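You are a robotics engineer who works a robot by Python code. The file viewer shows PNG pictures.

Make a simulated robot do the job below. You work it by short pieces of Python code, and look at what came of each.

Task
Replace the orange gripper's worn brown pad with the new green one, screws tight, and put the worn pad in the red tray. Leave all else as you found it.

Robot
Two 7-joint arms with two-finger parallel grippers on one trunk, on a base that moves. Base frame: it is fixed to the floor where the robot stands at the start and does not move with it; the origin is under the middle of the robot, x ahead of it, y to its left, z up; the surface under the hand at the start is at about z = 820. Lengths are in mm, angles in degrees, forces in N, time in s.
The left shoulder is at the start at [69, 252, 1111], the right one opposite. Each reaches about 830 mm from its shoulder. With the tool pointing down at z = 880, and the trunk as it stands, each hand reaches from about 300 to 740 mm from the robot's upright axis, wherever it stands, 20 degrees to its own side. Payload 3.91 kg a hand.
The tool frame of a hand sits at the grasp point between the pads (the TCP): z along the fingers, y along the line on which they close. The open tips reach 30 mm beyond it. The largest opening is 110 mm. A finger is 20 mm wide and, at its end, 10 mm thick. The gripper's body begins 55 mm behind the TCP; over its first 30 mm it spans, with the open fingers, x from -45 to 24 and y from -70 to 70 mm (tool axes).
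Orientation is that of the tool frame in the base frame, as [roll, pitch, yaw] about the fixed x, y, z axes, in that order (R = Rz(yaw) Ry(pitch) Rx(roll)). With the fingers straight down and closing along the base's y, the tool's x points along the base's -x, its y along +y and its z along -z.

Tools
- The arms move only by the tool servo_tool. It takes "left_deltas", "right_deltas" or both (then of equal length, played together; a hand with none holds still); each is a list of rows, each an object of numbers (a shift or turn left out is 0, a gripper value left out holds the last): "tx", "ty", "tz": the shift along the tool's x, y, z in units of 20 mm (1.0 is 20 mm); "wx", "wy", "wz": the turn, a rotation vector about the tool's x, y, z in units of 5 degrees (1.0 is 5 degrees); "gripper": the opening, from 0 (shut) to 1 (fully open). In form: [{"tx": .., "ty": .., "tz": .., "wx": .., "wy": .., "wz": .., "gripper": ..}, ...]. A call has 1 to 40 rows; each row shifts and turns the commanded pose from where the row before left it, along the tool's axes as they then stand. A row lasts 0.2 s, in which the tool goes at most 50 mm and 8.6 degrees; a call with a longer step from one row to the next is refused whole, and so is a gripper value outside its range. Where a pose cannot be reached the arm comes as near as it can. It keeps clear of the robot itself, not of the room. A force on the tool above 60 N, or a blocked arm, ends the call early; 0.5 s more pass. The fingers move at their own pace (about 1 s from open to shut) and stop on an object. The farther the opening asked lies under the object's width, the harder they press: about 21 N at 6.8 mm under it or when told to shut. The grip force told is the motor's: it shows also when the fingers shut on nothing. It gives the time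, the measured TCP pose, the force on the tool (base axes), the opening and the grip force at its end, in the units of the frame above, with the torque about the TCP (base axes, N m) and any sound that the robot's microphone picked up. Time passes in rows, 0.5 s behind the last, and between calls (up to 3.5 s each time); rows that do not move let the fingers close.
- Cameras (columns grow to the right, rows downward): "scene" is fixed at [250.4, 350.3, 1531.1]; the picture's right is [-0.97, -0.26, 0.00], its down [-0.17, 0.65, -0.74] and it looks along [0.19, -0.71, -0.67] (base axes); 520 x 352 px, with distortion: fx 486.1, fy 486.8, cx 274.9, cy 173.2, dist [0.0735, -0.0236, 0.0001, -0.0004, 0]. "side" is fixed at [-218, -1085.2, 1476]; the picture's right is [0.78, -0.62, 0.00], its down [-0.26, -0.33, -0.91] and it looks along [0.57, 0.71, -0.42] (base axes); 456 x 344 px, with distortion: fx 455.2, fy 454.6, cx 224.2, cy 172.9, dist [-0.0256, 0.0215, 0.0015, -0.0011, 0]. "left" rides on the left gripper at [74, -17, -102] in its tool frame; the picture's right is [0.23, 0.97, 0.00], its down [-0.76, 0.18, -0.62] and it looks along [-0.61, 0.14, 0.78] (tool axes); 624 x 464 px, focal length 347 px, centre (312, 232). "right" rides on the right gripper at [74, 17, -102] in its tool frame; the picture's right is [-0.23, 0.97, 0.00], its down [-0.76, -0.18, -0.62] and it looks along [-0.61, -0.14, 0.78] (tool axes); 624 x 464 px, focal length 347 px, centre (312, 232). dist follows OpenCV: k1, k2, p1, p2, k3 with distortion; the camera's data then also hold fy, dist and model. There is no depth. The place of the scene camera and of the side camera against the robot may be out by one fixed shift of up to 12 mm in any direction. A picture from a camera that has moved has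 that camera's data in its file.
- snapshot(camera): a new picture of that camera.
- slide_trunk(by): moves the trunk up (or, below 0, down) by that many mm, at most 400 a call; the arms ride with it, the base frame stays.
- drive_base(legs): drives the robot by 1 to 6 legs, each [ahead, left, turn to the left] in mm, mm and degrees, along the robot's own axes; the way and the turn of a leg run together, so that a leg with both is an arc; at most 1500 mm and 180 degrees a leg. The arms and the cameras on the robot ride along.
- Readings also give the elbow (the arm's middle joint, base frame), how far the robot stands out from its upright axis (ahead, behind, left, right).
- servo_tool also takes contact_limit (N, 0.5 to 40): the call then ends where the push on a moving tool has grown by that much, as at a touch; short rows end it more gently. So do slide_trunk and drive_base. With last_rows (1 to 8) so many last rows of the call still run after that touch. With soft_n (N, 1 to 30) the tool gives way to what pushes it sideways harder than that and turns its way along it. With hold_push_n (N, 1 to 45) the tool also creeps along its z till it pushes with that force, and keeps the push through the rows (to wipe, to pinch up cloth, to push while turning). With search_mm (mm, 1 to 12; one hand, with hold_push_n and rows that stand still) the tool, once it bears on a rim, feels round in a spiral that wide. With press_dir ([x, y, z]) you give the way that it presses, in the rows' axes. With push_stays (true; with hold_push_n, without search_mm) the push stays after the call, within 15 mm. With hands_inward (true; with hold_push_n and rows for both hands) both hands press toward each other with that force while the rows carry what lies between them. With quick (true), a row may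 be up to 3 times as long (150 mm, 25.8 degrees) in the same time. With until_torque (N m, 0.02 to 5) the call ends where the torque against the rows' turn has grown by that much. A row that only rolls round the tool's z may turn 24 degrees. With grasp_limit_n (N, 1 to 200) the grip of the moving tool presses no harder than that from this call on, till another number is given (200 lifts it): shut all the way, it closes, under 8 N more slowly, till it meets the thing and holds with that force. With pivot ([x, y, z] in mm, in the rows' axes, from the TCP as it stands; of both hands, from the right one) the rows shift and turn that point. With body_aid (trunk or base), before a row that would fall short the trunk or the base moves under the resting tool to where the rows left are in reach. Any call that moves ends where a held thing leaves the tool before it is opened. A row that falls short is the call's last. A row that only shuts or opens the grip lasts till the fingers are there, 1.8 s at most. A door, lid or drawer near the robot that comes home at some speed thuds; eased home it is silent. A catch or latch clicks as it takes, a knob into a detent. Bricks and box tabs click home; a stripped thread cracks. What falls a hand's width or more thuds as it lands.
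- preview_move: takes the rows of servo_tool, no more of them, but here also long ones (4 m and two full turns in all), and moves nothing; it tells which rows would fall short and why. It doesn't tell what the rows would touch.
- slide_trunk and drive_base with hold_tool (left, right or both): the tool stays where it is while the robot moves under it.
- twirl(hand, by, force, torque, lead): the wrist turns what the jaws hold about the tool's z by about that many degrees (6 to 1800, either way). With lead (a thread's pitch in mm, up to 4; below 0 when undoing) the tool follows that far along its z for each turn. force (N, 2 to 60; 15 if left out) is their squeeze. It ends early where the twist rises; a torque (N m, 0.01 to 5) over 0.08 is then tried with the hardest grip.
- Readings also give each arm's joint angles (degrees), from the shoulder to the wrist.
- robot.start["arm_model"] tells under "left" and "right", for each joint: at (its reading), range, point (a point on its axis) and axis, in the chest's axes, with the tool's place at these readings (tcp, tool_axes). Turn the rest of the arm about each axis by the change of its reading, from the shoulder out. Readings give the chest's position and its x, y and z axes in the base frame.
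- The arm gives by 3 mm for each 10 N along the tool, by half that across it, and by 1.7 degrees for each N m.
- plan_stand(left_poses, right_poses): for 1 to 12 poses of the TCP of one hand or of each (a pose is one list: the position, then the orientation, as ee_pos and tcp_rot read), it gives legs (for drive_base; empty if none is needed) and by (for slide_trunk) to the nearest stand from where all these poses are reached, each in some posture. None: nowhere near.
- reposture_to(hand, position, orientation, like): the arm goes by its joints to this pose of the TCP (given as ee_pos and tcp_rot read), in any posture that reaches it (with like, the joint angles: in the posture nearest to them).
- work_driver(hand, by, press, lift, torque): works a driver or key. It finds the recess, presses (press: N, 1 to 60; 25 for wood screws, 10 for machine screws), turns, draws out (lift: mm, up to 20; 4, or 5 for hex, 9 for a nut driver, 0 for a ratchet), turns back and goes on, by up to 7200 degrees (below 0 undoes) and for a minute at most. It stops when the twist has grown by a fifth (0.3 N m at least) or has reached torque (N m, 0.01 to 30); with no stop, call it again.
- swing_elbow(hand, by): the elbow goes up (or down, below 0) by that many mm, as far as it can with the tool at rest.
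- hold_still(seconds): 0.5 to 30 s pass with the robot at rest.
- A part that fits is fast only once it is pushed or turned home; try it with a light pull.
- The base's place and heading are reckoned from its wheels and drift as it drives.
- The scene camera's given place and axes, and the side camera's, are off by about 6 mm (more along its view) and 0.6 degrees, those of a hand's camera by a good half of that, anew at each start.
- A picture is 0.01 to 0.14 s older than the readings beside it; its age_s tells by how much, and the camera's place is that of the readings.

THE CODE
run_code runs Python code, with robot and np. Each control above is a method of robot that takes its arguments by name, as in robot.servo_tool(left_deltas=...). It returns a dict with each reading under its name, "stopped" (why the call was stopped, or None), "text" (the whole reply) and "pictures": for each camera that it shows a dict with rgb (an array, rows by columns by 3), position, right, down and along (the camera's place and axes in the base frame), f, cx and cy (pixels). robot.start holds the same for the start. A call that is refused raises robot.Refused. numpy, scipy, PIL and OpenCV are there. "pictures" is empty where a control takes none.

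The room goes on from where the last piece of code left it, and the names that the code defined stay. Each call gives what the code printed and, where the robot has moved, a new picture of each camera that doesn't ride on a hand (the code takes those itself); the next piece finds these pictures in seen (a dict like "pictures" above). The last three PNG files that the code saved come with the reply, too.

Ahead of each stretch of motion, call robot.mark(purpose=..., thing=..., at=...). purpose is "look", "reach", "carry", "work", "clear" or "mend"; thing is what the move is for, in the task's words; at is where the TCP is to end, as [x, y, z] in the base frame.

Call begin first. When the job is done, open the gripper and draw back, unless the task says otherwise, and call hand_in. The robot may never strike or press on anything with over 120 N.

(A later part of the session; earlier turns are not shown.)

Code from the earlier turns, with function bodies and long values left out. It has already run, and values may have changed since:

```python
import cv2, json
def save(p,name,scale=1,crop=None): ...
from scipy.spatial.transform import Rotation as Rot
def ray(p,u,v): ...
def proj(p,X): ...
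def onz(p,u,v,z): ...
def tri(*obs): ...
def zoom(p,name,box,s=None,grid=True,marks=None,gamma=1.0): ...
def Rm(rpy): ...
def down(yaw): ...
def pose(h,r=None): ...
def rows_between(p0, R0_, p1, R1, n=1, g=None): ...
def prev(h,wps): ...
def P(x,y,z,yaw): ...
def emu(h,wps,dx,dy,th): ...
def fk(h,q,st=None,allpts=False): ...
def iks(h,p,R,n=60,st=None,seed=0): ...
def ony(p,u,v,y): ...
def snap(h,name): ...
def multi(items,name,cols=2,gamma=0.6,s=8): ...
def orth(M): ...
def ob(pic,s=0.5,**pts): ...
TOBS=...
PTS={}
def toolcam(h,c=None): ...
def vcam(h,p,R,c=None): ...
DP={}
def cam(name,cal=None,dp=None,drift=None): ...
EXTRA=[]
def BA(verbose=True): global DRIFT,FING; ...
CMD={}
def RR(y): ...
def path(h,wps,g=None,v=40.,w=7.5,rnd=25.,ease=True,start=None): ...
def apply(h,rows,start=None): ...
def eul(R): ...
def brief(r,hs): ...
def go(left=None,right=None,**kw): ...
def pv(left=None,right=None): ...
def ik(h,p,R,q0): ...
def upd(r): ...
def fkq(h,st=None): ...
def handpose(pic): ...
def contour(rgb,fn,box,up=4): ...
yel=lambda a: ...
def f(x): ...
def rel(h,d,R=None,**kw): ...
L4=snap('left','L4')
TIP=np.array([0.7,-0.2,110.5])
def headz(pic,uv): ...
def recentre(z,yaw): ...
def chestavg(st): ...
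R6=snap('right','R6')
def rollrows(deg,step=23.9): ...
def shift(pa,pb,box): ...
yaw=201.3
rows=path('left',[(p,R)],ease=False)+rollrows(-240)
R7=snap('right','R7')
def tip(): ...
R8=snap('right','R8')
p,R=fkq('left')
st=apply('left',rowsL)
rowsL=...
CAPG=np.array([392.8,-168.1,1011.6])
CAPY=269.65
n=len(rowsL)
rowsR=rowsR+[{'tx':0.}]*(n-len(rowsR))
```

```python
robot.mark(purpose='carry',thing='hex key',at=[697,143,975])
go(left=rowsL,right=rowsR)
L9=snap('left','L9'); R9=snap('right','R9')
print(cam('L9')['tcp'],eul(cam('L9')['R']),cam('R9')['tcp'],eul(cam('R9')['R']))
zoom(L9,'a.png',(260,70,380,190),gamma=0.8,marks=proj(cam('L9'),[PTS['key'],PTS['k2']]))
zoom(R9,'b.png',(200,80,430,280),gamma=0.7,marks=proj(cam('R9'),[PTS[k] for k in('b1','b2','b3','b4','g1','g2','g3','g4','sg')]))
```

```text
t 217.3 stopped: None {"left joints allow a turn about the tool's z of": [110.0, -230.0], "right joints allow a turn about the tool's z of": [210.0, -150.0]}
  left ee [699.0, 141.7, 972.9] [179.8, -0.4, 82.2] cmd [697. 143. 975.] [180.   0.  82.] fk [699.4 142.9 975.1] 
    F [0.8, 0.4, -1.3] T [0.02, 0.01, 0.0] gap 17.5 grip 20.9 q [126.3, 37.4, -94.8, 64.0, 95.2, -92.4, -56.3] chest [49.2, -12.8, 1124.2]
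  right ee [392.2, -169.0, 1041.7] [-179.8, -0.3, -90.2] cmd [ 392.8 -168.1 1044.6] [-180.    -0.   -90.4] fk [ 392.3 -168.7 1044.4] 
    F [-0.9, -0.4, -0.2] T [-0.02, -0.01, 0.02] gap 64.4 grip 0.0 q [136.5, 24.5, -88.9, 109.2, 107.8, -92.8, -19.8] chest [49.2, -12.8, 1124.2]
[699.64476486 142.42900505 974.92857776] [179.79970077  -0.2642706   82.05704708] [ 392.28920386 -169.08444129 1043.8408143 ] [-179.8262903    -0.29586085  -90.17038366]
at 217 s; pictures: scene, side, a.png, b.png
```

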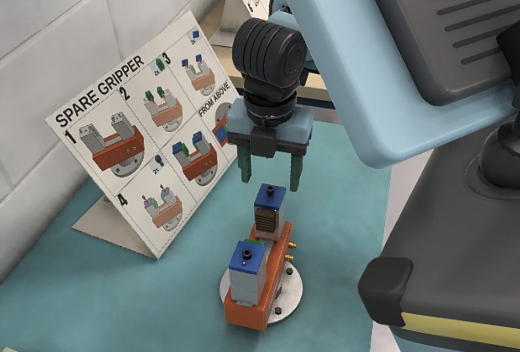

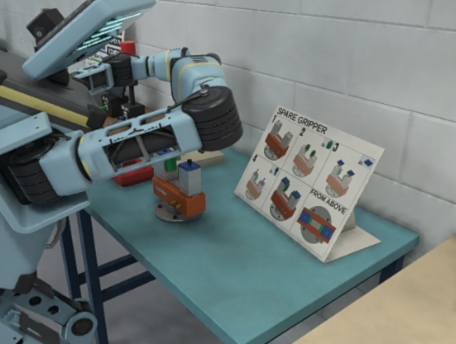

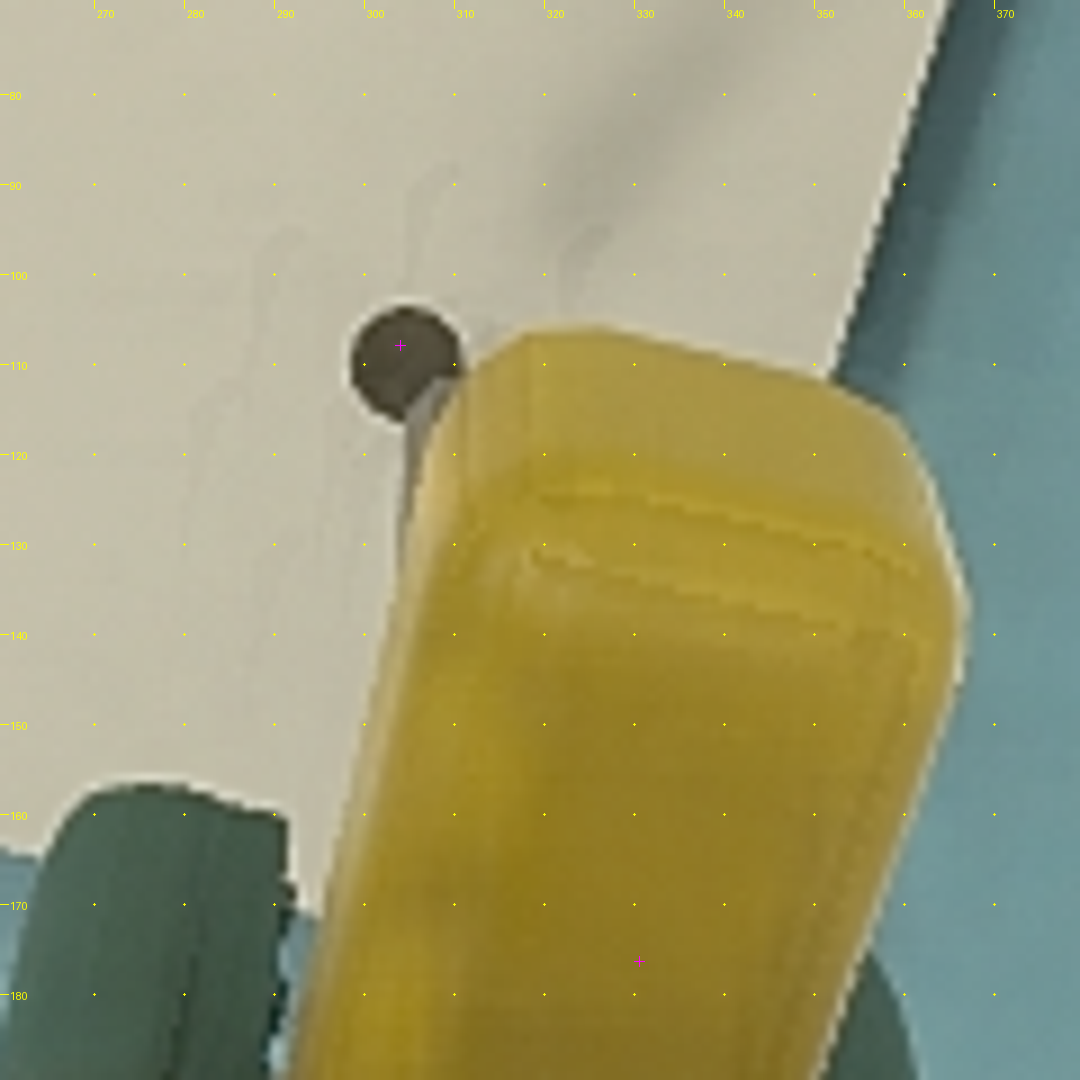

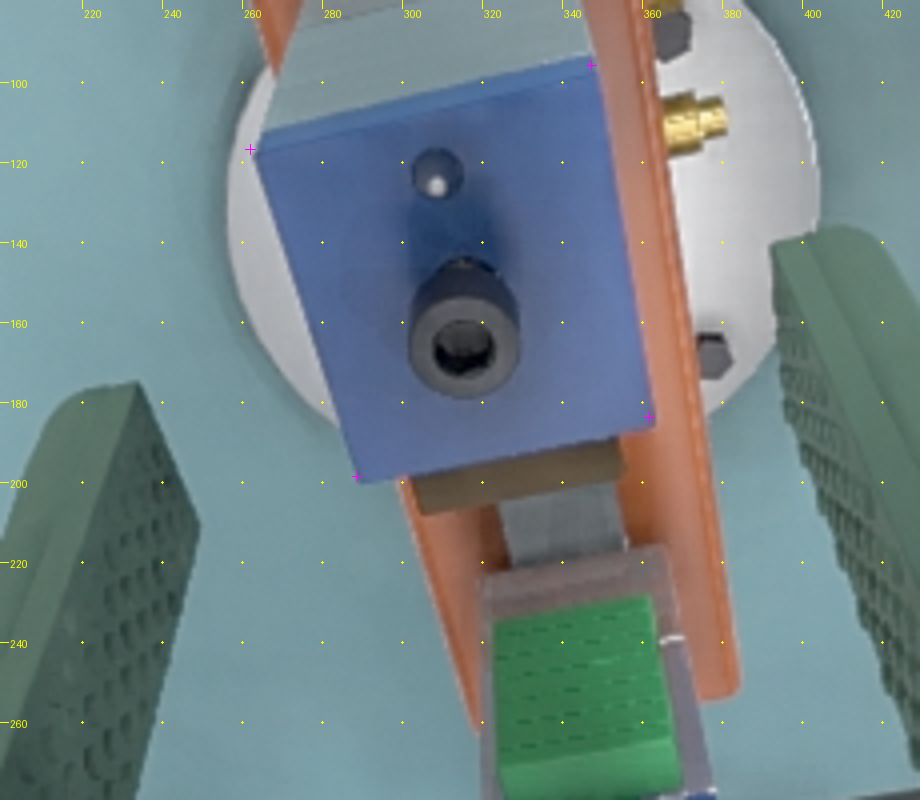

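```python
multi([(R9,(252,103,282,133)),(R9,(334,82,364,112)),(R9,(275,185,305,215)),(R9,(345,172,375,202)),(R9,(222,163,252,193)),(R9,(380,128,410,158))],'a.png',cols=3,s=14,gamma=0.7)
zoom(R9,'b.png',(290,200,400,310),gamma=0.7,marks=proj(cam('R9'),[PTS[k] for k in('g1','g2','g3','g4','sg')]))
```

```text
at 217 s; pictures: a.png, b.png
```

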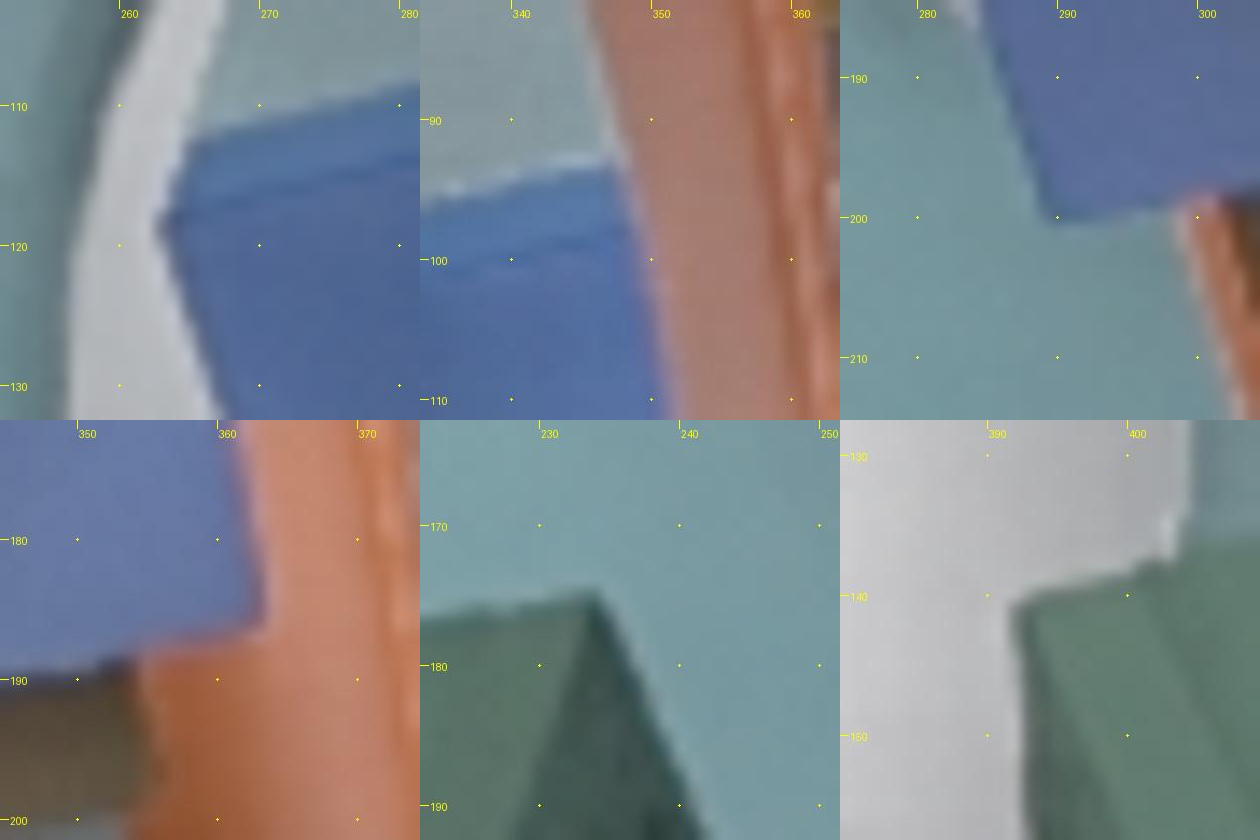

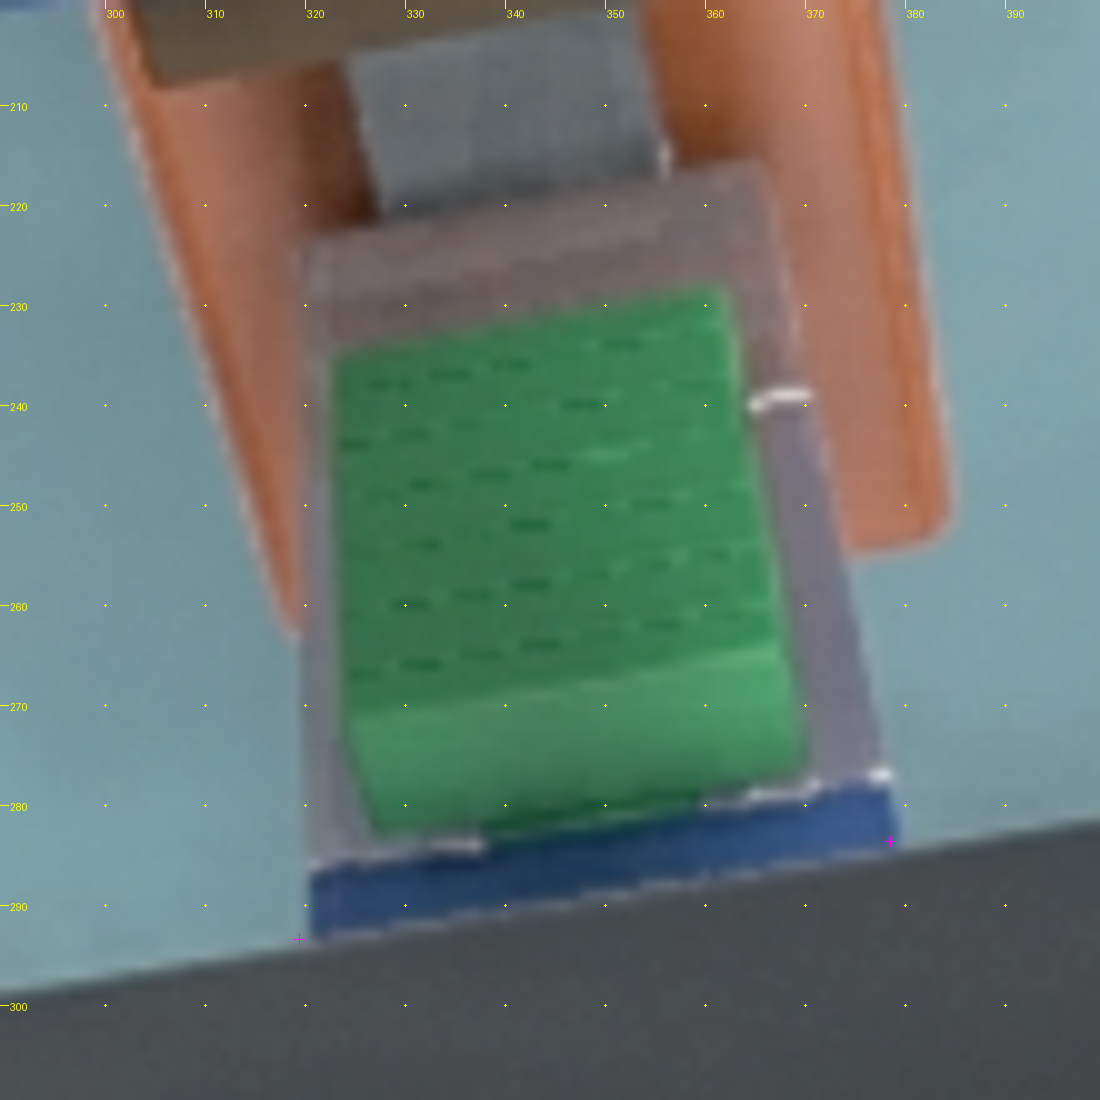

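```python
ob('R9',b2=(262.5,118.2),b1=(348.8,97.5),b3=(289.3,200.6),b4=(363.5,186.3),c2=(265,112.7),c1=(347.8,93),pg1=(367.3,264),pg4=(370.3,277),pb3=(304.8,208.7),h1=(378.5,277.7),h2=(320.5,286.5))
ob('R3',c1=(378.2,190),c2=(334.2,202.3),h1=(396.8,241.3))
ob('L9',key=(304.7,109.9))
TOBS['right']+=[((1,-1),(234,174.6),64.4),((1,1),(391.5,140.7),64.4)]
EXTRA.append(lambda p:np.r_[p['h1'][:2]-p['g1'][:2],p['c1'][2]-p['c2'][2],p['c1'][2]-p['h1'][2]]/0.3)
BA()
c=cam('R9'); ctr=np.mean([PTS[k] for k in('b1','b2','b3','b4')],0)
print('tcp',c['tcp'],eul(c['R']),'cap centre',ctr,'in tool',c['R'].T@(ctr-c['tcp']),DP['R9'],DP['L9'])
c=cam('L9'); print('L9 tcp',c['tcp'],eul(c['R']),'tip',c['tcp']+c['R']@TIP,'hole',PTS['key'])
```

```text
D0 {}
L0 {'key': [-0.2, 0.9]}
L1 {'b3': [1.1, -0.1]}
L2 {}
L3 {}
L5 {'pb3': [0.2, 1.0], 'tip': [-2.3, 0.8]}
L9 {}
R0 {'b1': [0.0, 1.2], 'g1': [1.3, 0.5]}
R1 {}
R3 {}
R9 {}
S0 {}
S5 {}
left [[0.2, 0.4], [-0.3, -0.2], [0.3, -0.1], [-0.0, 0.6], [0.3, 0.1], [-0.4, -0.0], [0.1, -0.3]] [[0.1, 0.3], [-0.2, -0.1], [-0.1, -0.1], [0.2, -0.3]]
right [[-0.0, -0.0], [0.1, 0.3], [-0.2, -0.0], [0.1, 0.0], [0.3, -0.0], [0.0, -0.4]] [[-0.0, -0.3], [-0.1, 0.1], [-0.1, 0.1], [0.1, 0.2]]
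cost 43.463961213301275 drift [ 0.4   0.08 -0.28] fing [ 19.32  29.98   1.3   23.15 -63.69  25.14  45.81]
left [2.09 0.45 1.92 0.02 0.02 0.06]
right [-2.16 -1.53  2.75 -0.01  0.31  0.26]
scene [ 0.49  4.02 -2.78  0.18 -0.05 -0.76]
side [-2.78  0.63 -8.59 -0.18 -0.19 -0.04]
H [696.8 142.8 934.4]; b1 [ 372.7 -190.8  986.8]; b2 [ 412.2 -190.8  986.9]; b3 [ 412.5 -145.3  986.8]; b4 [ 373.  -145.2  986.9]; c1 [ 372.6 -190.7  979.8]; c2 [ 412.1 -190.9  979.8]; g1 [373.5 -68.7 986.7]; g2 [413.1 -68.4 986.8]; g3 [413.2 -23.1 986.8]; g4 [373.9 -22.8 986.8]; h1 [373.4 -68.8 979.8]; k1 [522.7 121.3 850.3]; k2 [719.7  94.6 850.3]; k3 [553.5 354.1 850.4]; k4 [753.7 331.  850.3]; key [696.6 142.4 850.3]; n_bl [675.6 291.9 850.3]; n_bl2 [686.5 290.5 850.3]; pb3 [ 407.2 -132.9  978.4]; pb4 [ 378.5 -132.5  978. ]; pg1 [378.5 -81.1 977.9]; pg4 [378.3 -70.7 979.9]; sb [ 392.6 -169.1  994.5]; sg [393.5 -44.7 994.1]; tip [ 392.5 -169.7 1016.8]; 
tcp [ 392.5437595  -169.34228775 1042.99455727] [-179.81632407   -0.32156516  -90.1480703 ] cap centre [ 392.60574557 -168.03271575  986.85805989] in tool [-1.62476438  0.12133163 56.12816208] [ 0.25455564 -0.25784646 -0.84625704 -0.02573191 -0.00989461  0.02236705] [-0.20283984  0.340821   -0.11503532  0.01808602  0.0109432  -0.00044228]
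L9 tcp [699.44192502 142.76982605 974.81354245] [179.81303846  -0.28067083  82.05654138] tip [699.77249752 143.97701375 864.31823295] hole [696.60242681 142.39784209 850.2625802 ]
at 217 s; pictures: none, as the robot has not moved
```

```python
def to(h,est,p,R,**kw):
    """rows that take the estimated true pose est=(p,R) to the wanted true pose"""
    R=RR(R); dR=R@est[1].T
    return path(h,[(CMD[h][0]+np.array(p)-est[0],dR@CMD[h][1])],**kw)
c=cam('R9')
robot.mark(purpose='reach',thing='blue cap with its loose screw',at=[392.6,-168.0,1011.8])
rows=to('right',(c['tcp'],c['R']),[392.6,-168.0,1011.8],269.7,g=52,v=15)+[{'gripper':0.}]
r=go(right=rows)
CAPCMD=(CMD['right'][0].copy(),CMD['right'][1].copy()); CAPFK=fkq('right'); print(CAPFK[0],eul(CAPFK[1]))
R10=snap('right','R10'); zoom(R10,'a.png',(220,100,420,290),gamma=0.7)
```

```text
t 219.1 stopped: None {"right joints allow a turn about the tool's z of": [210.0, -150.0]}
  right ee [391.6, -167.9, 1010.8] [-180.0, 0.1, -90.1] cmd [ 392.9 -166.8 1013.4] [179.8   0.3 -90.5] fk [ 391.9 -167.6 1012.8] 
    F [0.1, 0.9, 0.3] T [-0.02, 0.03, -0.03] gap 39.4 grip 20.5 q [133.3, 24.7, -90.6, 111.0, 104.3, -90.4, -18.9] chest [49.3, -12.9, 1124.2]
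[ 391.94427602 -167.94724001 1012.75678015] [ 1.79999754e+02 -1.00220257e-02 -9.00652323e+01]
at 219 s; pictures: scene, side, a.png
```

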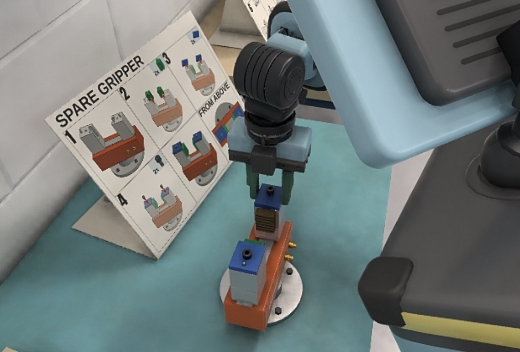

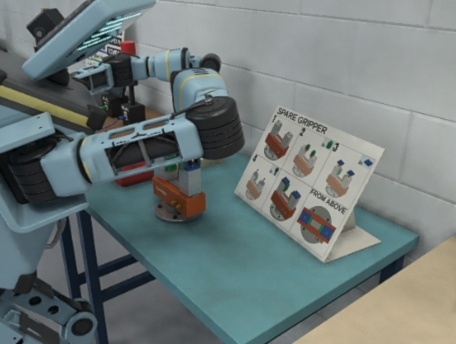

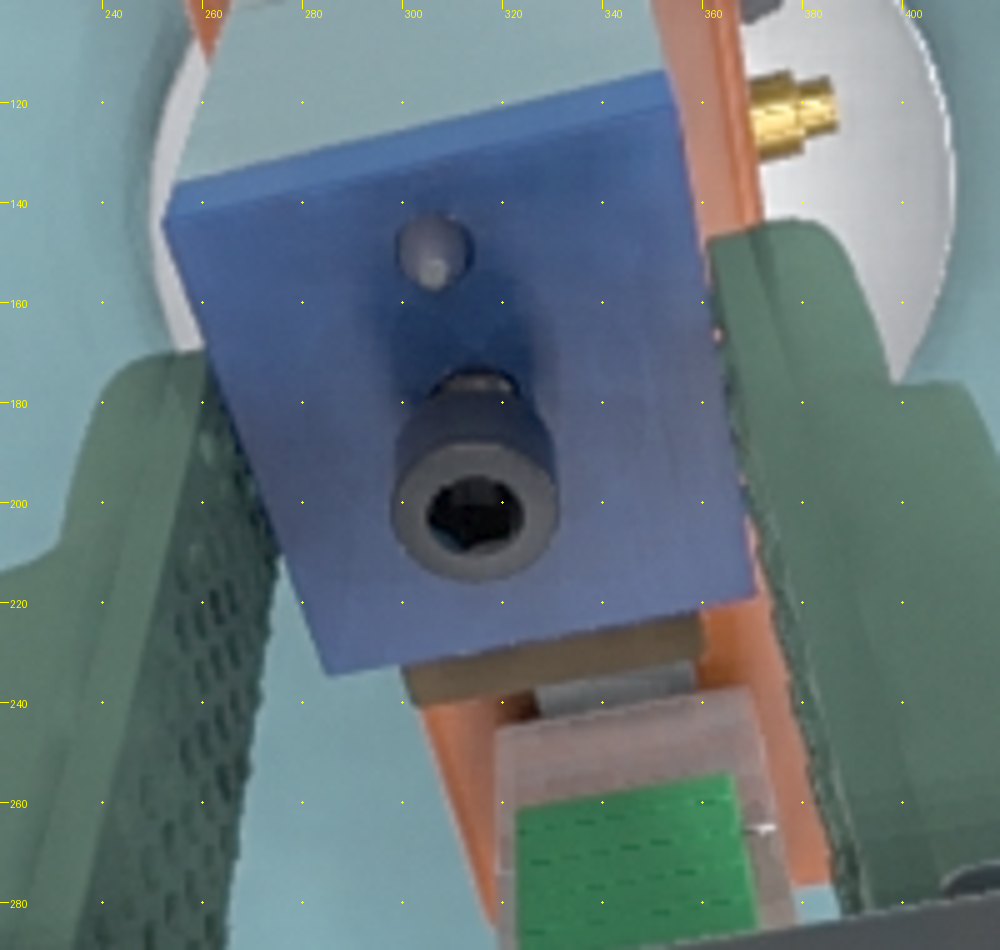

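```python
robot.mark(purpose='carry',thing='blue cap with its loose screw',at=[392.6,-168,1040])
r=go(right=rel('right',[0,0,28],v=4),contact_limit=6)
R11=snap('right','R11'); zoom(R11,'a.png',(220,70,420,290),gamma=0.7)
sc=robot.snapshot(camera='scene')['pictures']['scene']; zoom(sc,'b.png',(235,150,305,240),gamma=0.6)
```

```text
t 221.3 stopped: None {"right joints allow a turn about the tool's z of": [210.0, -150.0]}
  right ee [392.8, -167.6, 1038.6] [-180.0, 0.1, -90.1] cmd [ 392.9 -166.8 1041.4] [179.8   0.3 -90.5] fk [ 392.7 -168.  1038.1] 
    F [1.1, -0.2, -0.4] T [0.0, -0.01, -0.04] gap 39.4 grip 21.2 q [135.5, 24.4, -89.1, 109.3, 107.2, -92.3, -19.8] chest [48.9, -13.4, 1124.4]
at 221 s; pictures: scene, side, a.png, b.png
```

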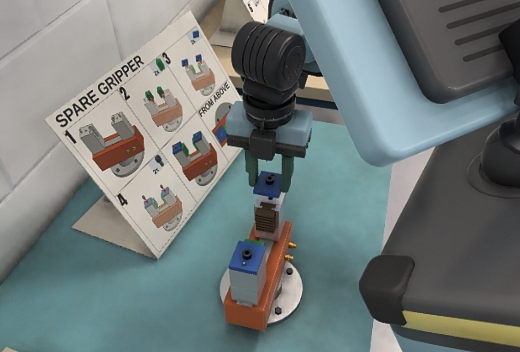

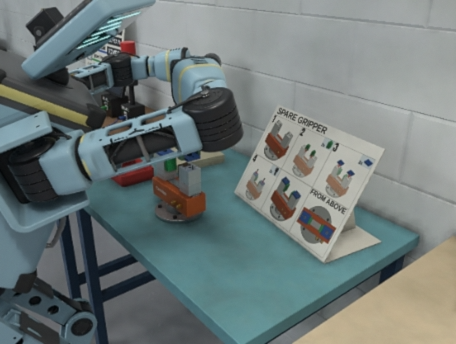

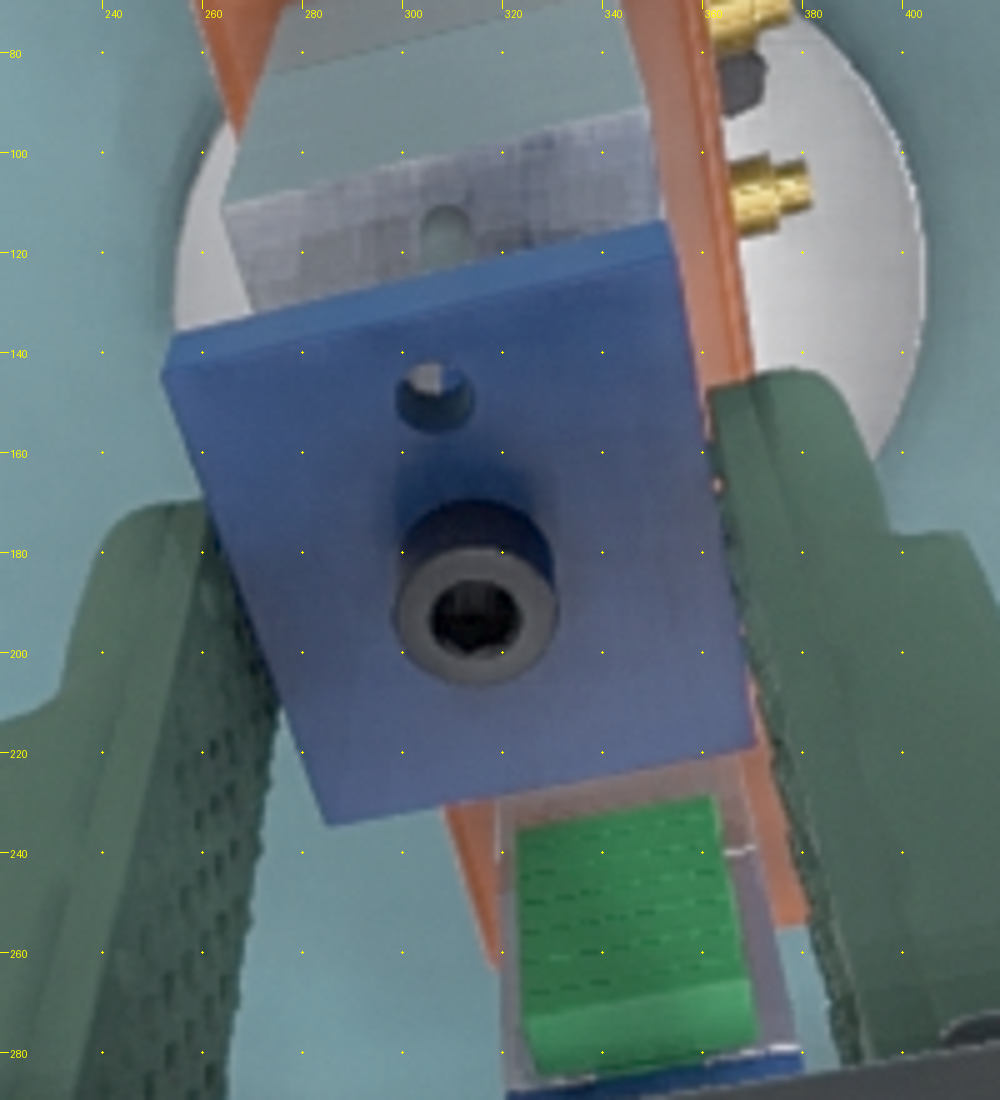

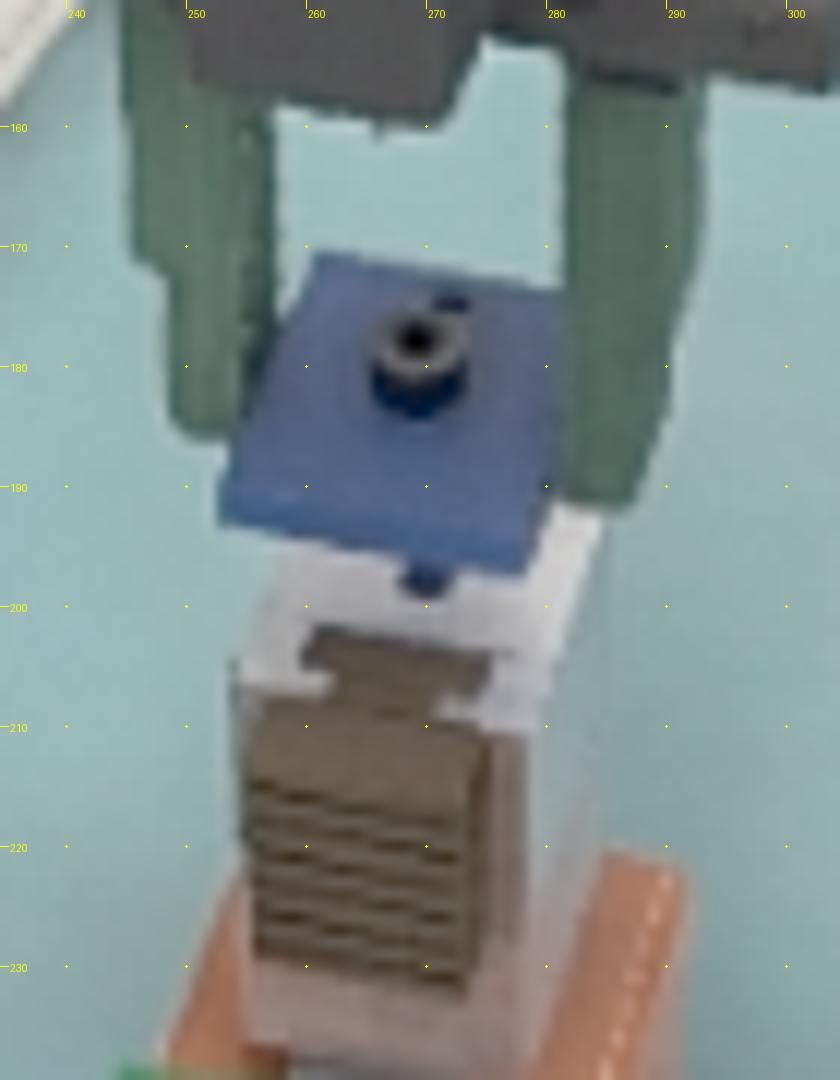

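```python
print(proj(toolcam('left'),TIP))
for p,yaw in [([315,-315,1095],270),([330,-310,1095],280),([340,-315,1100],285),([450,-315,1100],270),([440,-315,1100],262)]:
    c=vcam('right',p,down(yaw)); print(p,yaw,proj(c,[[392.8,-150,980],[392.8,-140,1020],[372,-190,980],[412,-190,980]]).round().tolist())
CAPWAIT=(np.array([325,-315,1100.]),down(275))
rowsR=path('right',[(CMD['right'][0]+[0,0,12],CMD['right'][1]),CAPWAIT],v=22,rnd=12)
c=cam('L9'); R=down(82)
rowsL=to('left',(c['tcp'],c['R']),np.r_[PTS['key'][:2],853.5]-R@TIP,R,v=6)
pv(right=rowsR)
```

```text
[309.67856076 115.4850487 ]
[315, -315, 1095] 270 [[273.0, 301.0], [273.0, 344.0], [283.0, 267.0], [239.0, 275.0]]
[330, -310, 1095] 280 [[255.0, 290.0], [251.0, 334.0], [272.0, 256.0], [225.0, 258.0]]
[340, -315, 1100] 285 [[251.0, 286.0], [246.0, 329.0], [272.0, 254.0], [225.0, 253.0]]
[450, -315, 1100] 270 [[419.0, 273.0], [431.0, 317.0], [443.0, 235.0], [393.0, 244.0]]
[440, -315, 1100] 262 [[433.0, 264.0], [449.0, 308.0], [452.0, 223.0], [402.0, 238.0]]
preview: every row is in reach
at 221 s; pictures: scene, side
```

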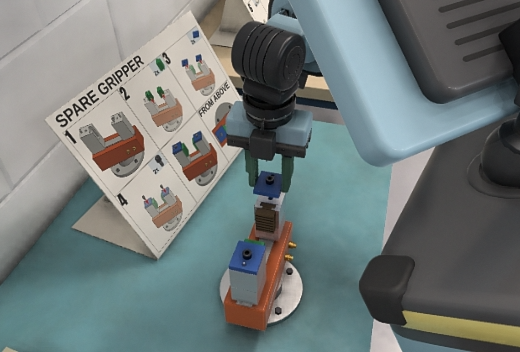

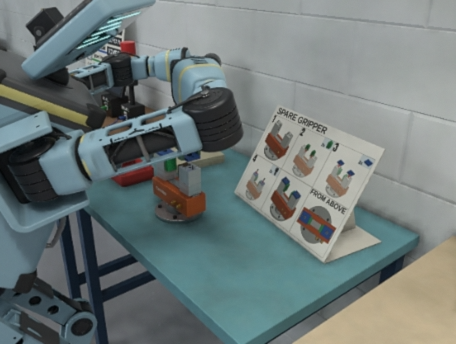

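```python
for p,yaw,t in [([400,-315,1095],245,15),([410,-315,1100],245,15),([420,-315,1100],250,16),([440,-315,1100],258,16)]:
    R=down(yaw)@Rot.from_euler('y',-t,degrees=True).as_matrix()
    c=vcam('right',p,R); print(p,yaw,proj(c,[[392.8,-150,980],[392.8,-140,1020],[372,-190,980],[412,-190,980]]).round().tolist(),c['position'].round())
save(R11,'a.png',2)
```

```text
[400, -315, 1095] 245 [[431.0, 202.0], [449.0, 246.0], [436.0, 163.0], [389.0, 188.0]] [ 346. -395. 1172.]
[410, -315, 1100] 245 [[440.0, 193.0], [459.0, 236.0], [447.0, 152.0], [399.0, 178.0]] [ 356. -395. 1177.]
[420, -315, 1100] 250 [[435.0, 192.0], [452.0, 236.0], [447.0, 152.0], [397.0, 175.0]] [ 372. -400. 1176.]
[440, -315, 1100] 258 [[433.0, 197.0], [448.0, 240.0], [452.0, 158.0], [401.0, 176.0]] [ 405. -406. 1176.]
at 221 s; pictures: a.png
```

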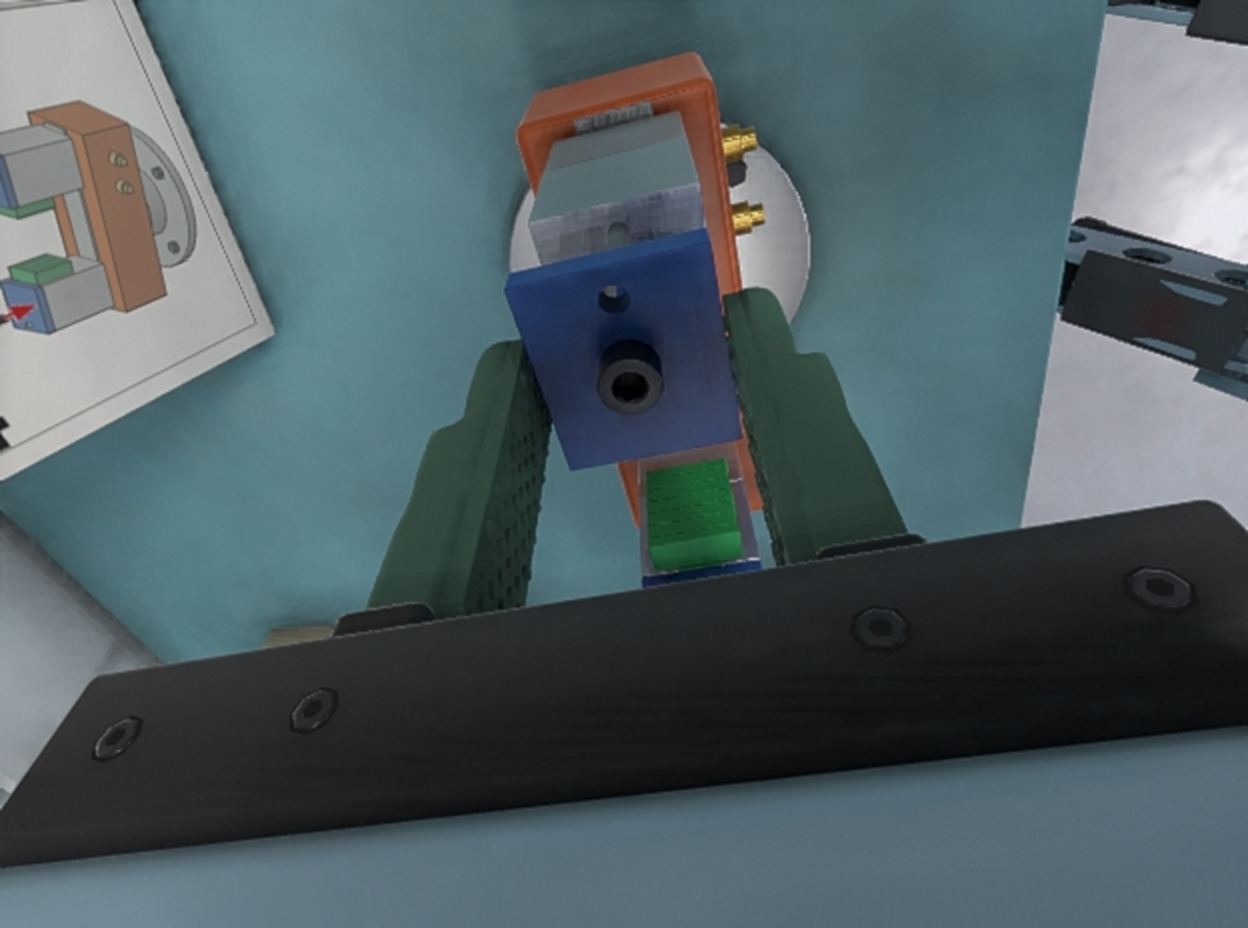

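```python
CAPWAIT=(np.array([418,-315,1100.]),down(245)@Rot.from_euler('y',-14,degrees=True).as_matrix())
CAPUP=(CMD['right'][0].copy(),CMD['right'][1].copy())
rowsR=path('right',[(CMD['right'][0]+[0,0,12],CMD['right'][1]),CAPWAIT],v=22,w=4,rnd=12)
pv(right=rowsR)
robot.mark(purpose='carry',thing='blue cap aside, and hex key to its hole',at=[696.6,142.4,964])
go(left=rowsL,right=rowsR)
L10=snap('left','L10'); R12=snap('right','R12'); c=cam('L10'); print(c['tcp'],eul(c['R']),c['tcp']+c['R']@TIP)
zoom(L10,'a.png',(285,90,345,150),gamma=0.8,marks=proj(c,[PTS['key'],c['tcp']+c['R']@TIP]))
save(R12,'b.png',2)
```

```text
preview: every row is in reach
t 223.7 stopped: None {"left joints allow a turn about the tool's z of": [110.0, -230.0], "right joints allow a turn about the tool's z of": [200.0, -150.0]}
  left ee [696.4, 142.0, 963.9] [180.0, -0.2, 81.9] cmd [694.2 141.9 964.2] [-179.8    0.3   81.9] fk [696.2 141.4 962.5] 
    F [0.1, -1.3, -0.1] T [-0.02, 0.02, 0.04] gap 17.5 grip 20.9 q [125.2, 37.8, -94.7, 65.1, 94.9, -91.7, -55.7] chest [49.3, -13.2, 1122.4]
  right ee [416.9, -315.4, 1099.1] [-179.9, 13.8, -114.8] cmd [ 418. -315. 1100.] [-180.   14. -115.] fk [ 417.1 -314.4 1098. ] 
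    F [-0.3, 0.0, -0.6] T [0.02, 0.0, 0.0] gap 39.4 grip 20.8 q [137.5, 47.5, -85.0, 103.8, 112.2, -91.9, -20.5] chest [49.3, -13.2, 1122.4]
[696.05489164 141.55521737 962.95565717] [-179.82073924   -0.18326908   81.89260909] [695.663193   142.67509363 852.45962805]
at 224 s; pictures: scene, side, a.png, b.png
```

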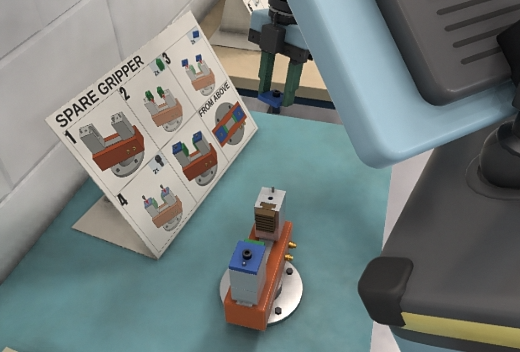

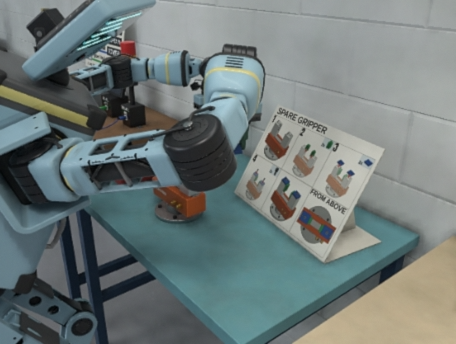

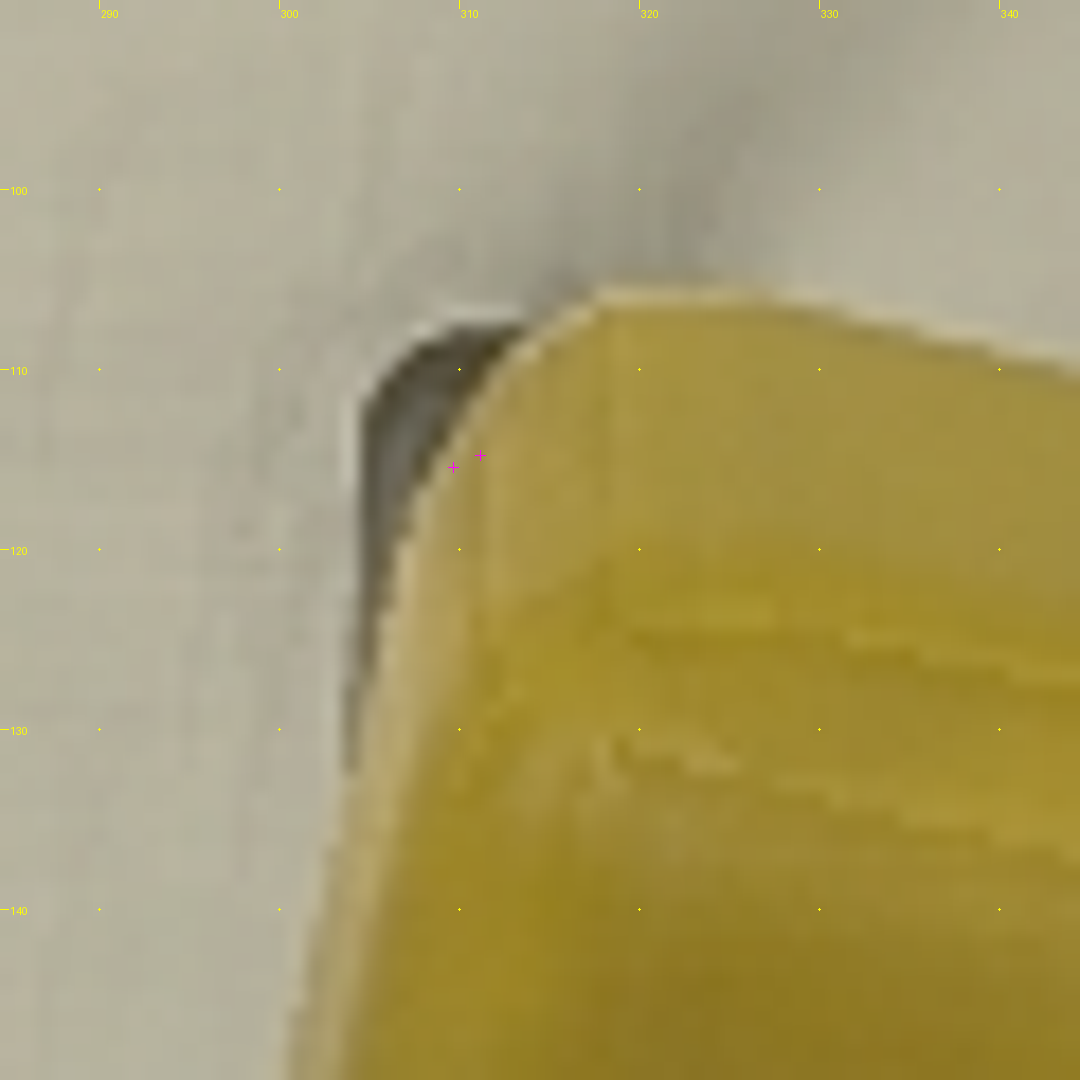

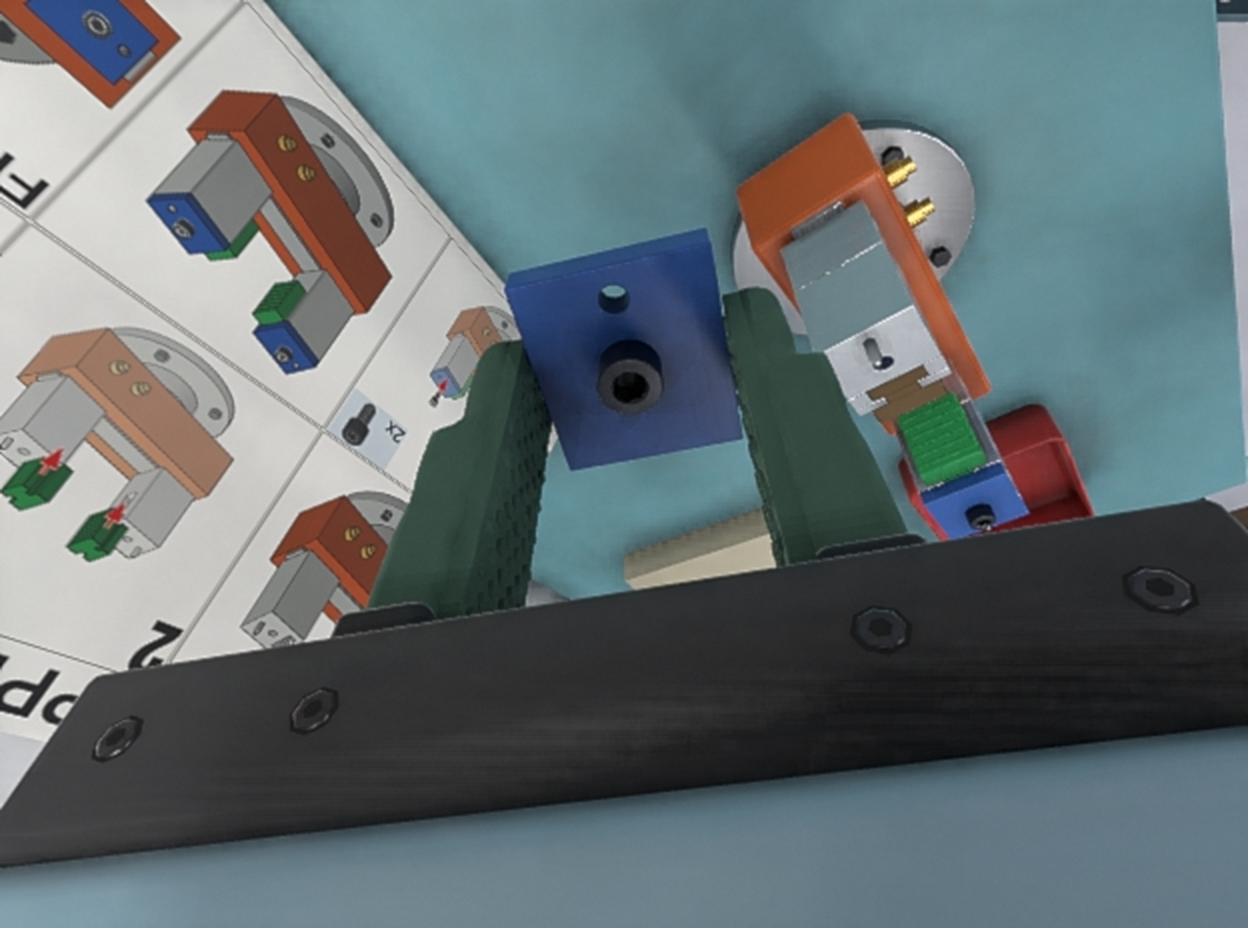

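```python
robot.mark(purpose='carry',thing='hex key',at=[696.8,142.2,934.5])
rows=rel('left',[0.8,0,-0.5],ease=False); st=apply('left',rows)
rows+=path('left',[(st[0]+[0,0,-27.7],st[1])],start=st,v=4.5)
r=go(left=rows,contact_limit=4)
print(fkq('left')[0],eul(fkq('left')[1]))
L11=snap('left','L11'); multi([(L4,(280,90,380,190)),(L11,(280,90,380,190))],'a.png',s=6,gamma=0.8)
```

```text
t 225.9 stopped: None {"left joints allow a turn about the tool's z of": [110.0, -230.0]}
  left ee [696.9, 141.3, 935.9] [180.0, -0.2, 81.9] cmd [695.  141.9 936. ] [-179.8    0.3   81.9] fk [696.3 142.1 934.7] 
    F [-0.6, 0.7, -0.5] T [0.0, -0.01, -0.01] gap 17.5 grip 20.9 q [122.4, 38.1, -94.7, 65.6, 93.5, -89.2, -55.5] chest [49.2, -13.3, 1122.5]
[696.11958446 142.15311408 934.6788534 ] [-179.82161887   -0.25037016   81.90914136]
at 226 s; pictures: scene, side, a.png
```

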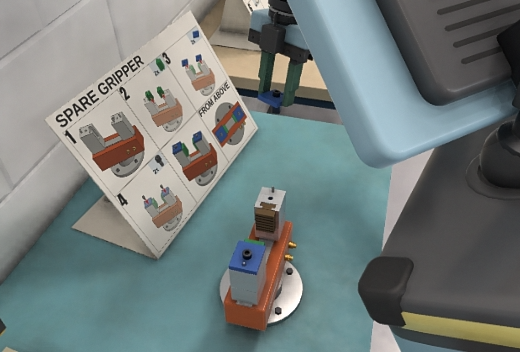

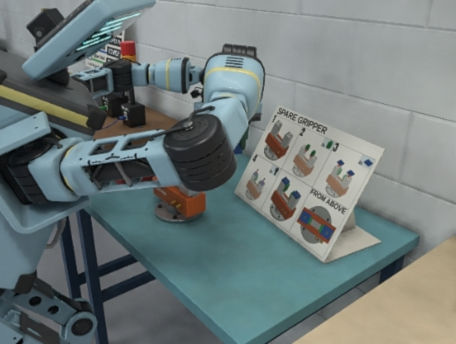

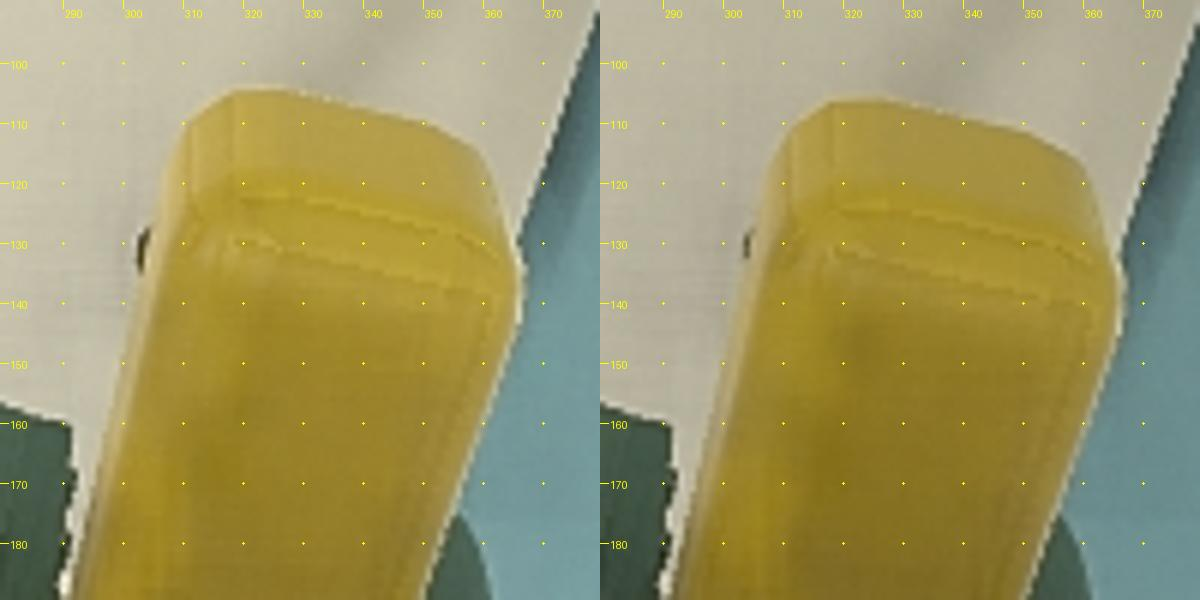

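```python
KEYCMD2=(CMD['left'][0].copy(),CMD['left'][1].copy())
robot.mark(purpose='clear',thing='hex key',at=[696,142,990])
go(left=[{'gripper':48/110}])
est=fkq('left'); OFF=CMD['left'][0]-est[0]; dR=CMD['left'][1]@est[1].T; print(OFF,Rot.from_matrix(dR).as_rotvec(degrees=True))
p=CMD['left'][0]
rows=path('left',[(p+[0,0,75],CMD['left'][1]),([470,-75,1065],89),([392.8,-133.2,1050],89.7),([392.8,-133.2,1028],89.7)],g=48,rnd=20)
pv(left=rows)
robot.mark(purpose='reach',thing='worn brown pad',at=[392.8,-133.2,987])
go(left=rows)
L12=snap('left','L12'); R13=snap('right','R13'); c=cam('L12'); print(c['tcp'],eul(c['R']))
zoom(L12,'a.png',(230,100,400,290),gamma=0.7,marks=proj(c,[PTS[k] for k in('c1','c2','pb3','pb4')]))
zoom(R13,'b.png',(400,130,530,280),gamma=0.7)
```

```text
t 226.7 stopped: None {"left joints allow a turn about the tool's z of": [110.0, -230.0]}
  left ee [697.0, 141.4, 935.8] [180.0, -0.2, 81.9] cmd [695.  141.9 936. ] [-179.8    0.3   81.9] fk [696.6 141.5 934.7] 
    F [0.0, -1.0, 1.3] T [0.0, 0.0, 0.01] gap 47.5 grip 0.0 q [122.4, 38.0, -94.7, 65.5, 93.5, -89.2, -55.5] chest [49.3, -13.3, 1122.5]
[-1.30572647  0.30584375  1.26754286] [-0.52654062  0.09632402  0.03523935]
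preview: every row is in reach
t 230.1 stopped: None {"left joints allow a turn about the tool's z of": [190.0, -180.0]}
  left ee [393.6, -133.1, 1024.1] [179.7, -0.5, 89.8] cmd [ 392.8 -133.2 1028. ] [-180.     0.    89.7] fk [ 392.5 -133.2 1023.8] 
    F [0.2, -0.6, -0.4] T [-0.01, 0.04, 0.01] gap 47.5 grip 0.1 q [134.7, 9.9, -90.0, 100.6, 106.0, -90.4, 15.5] chest [49.1, -12.8, 1124.0]
[ 392.72573901 -133.56261373 1023.56910679] [179.82429089  -0.57074793  89.63324108]
at 230 s; pictures: scene, side, a.png, b.png
```

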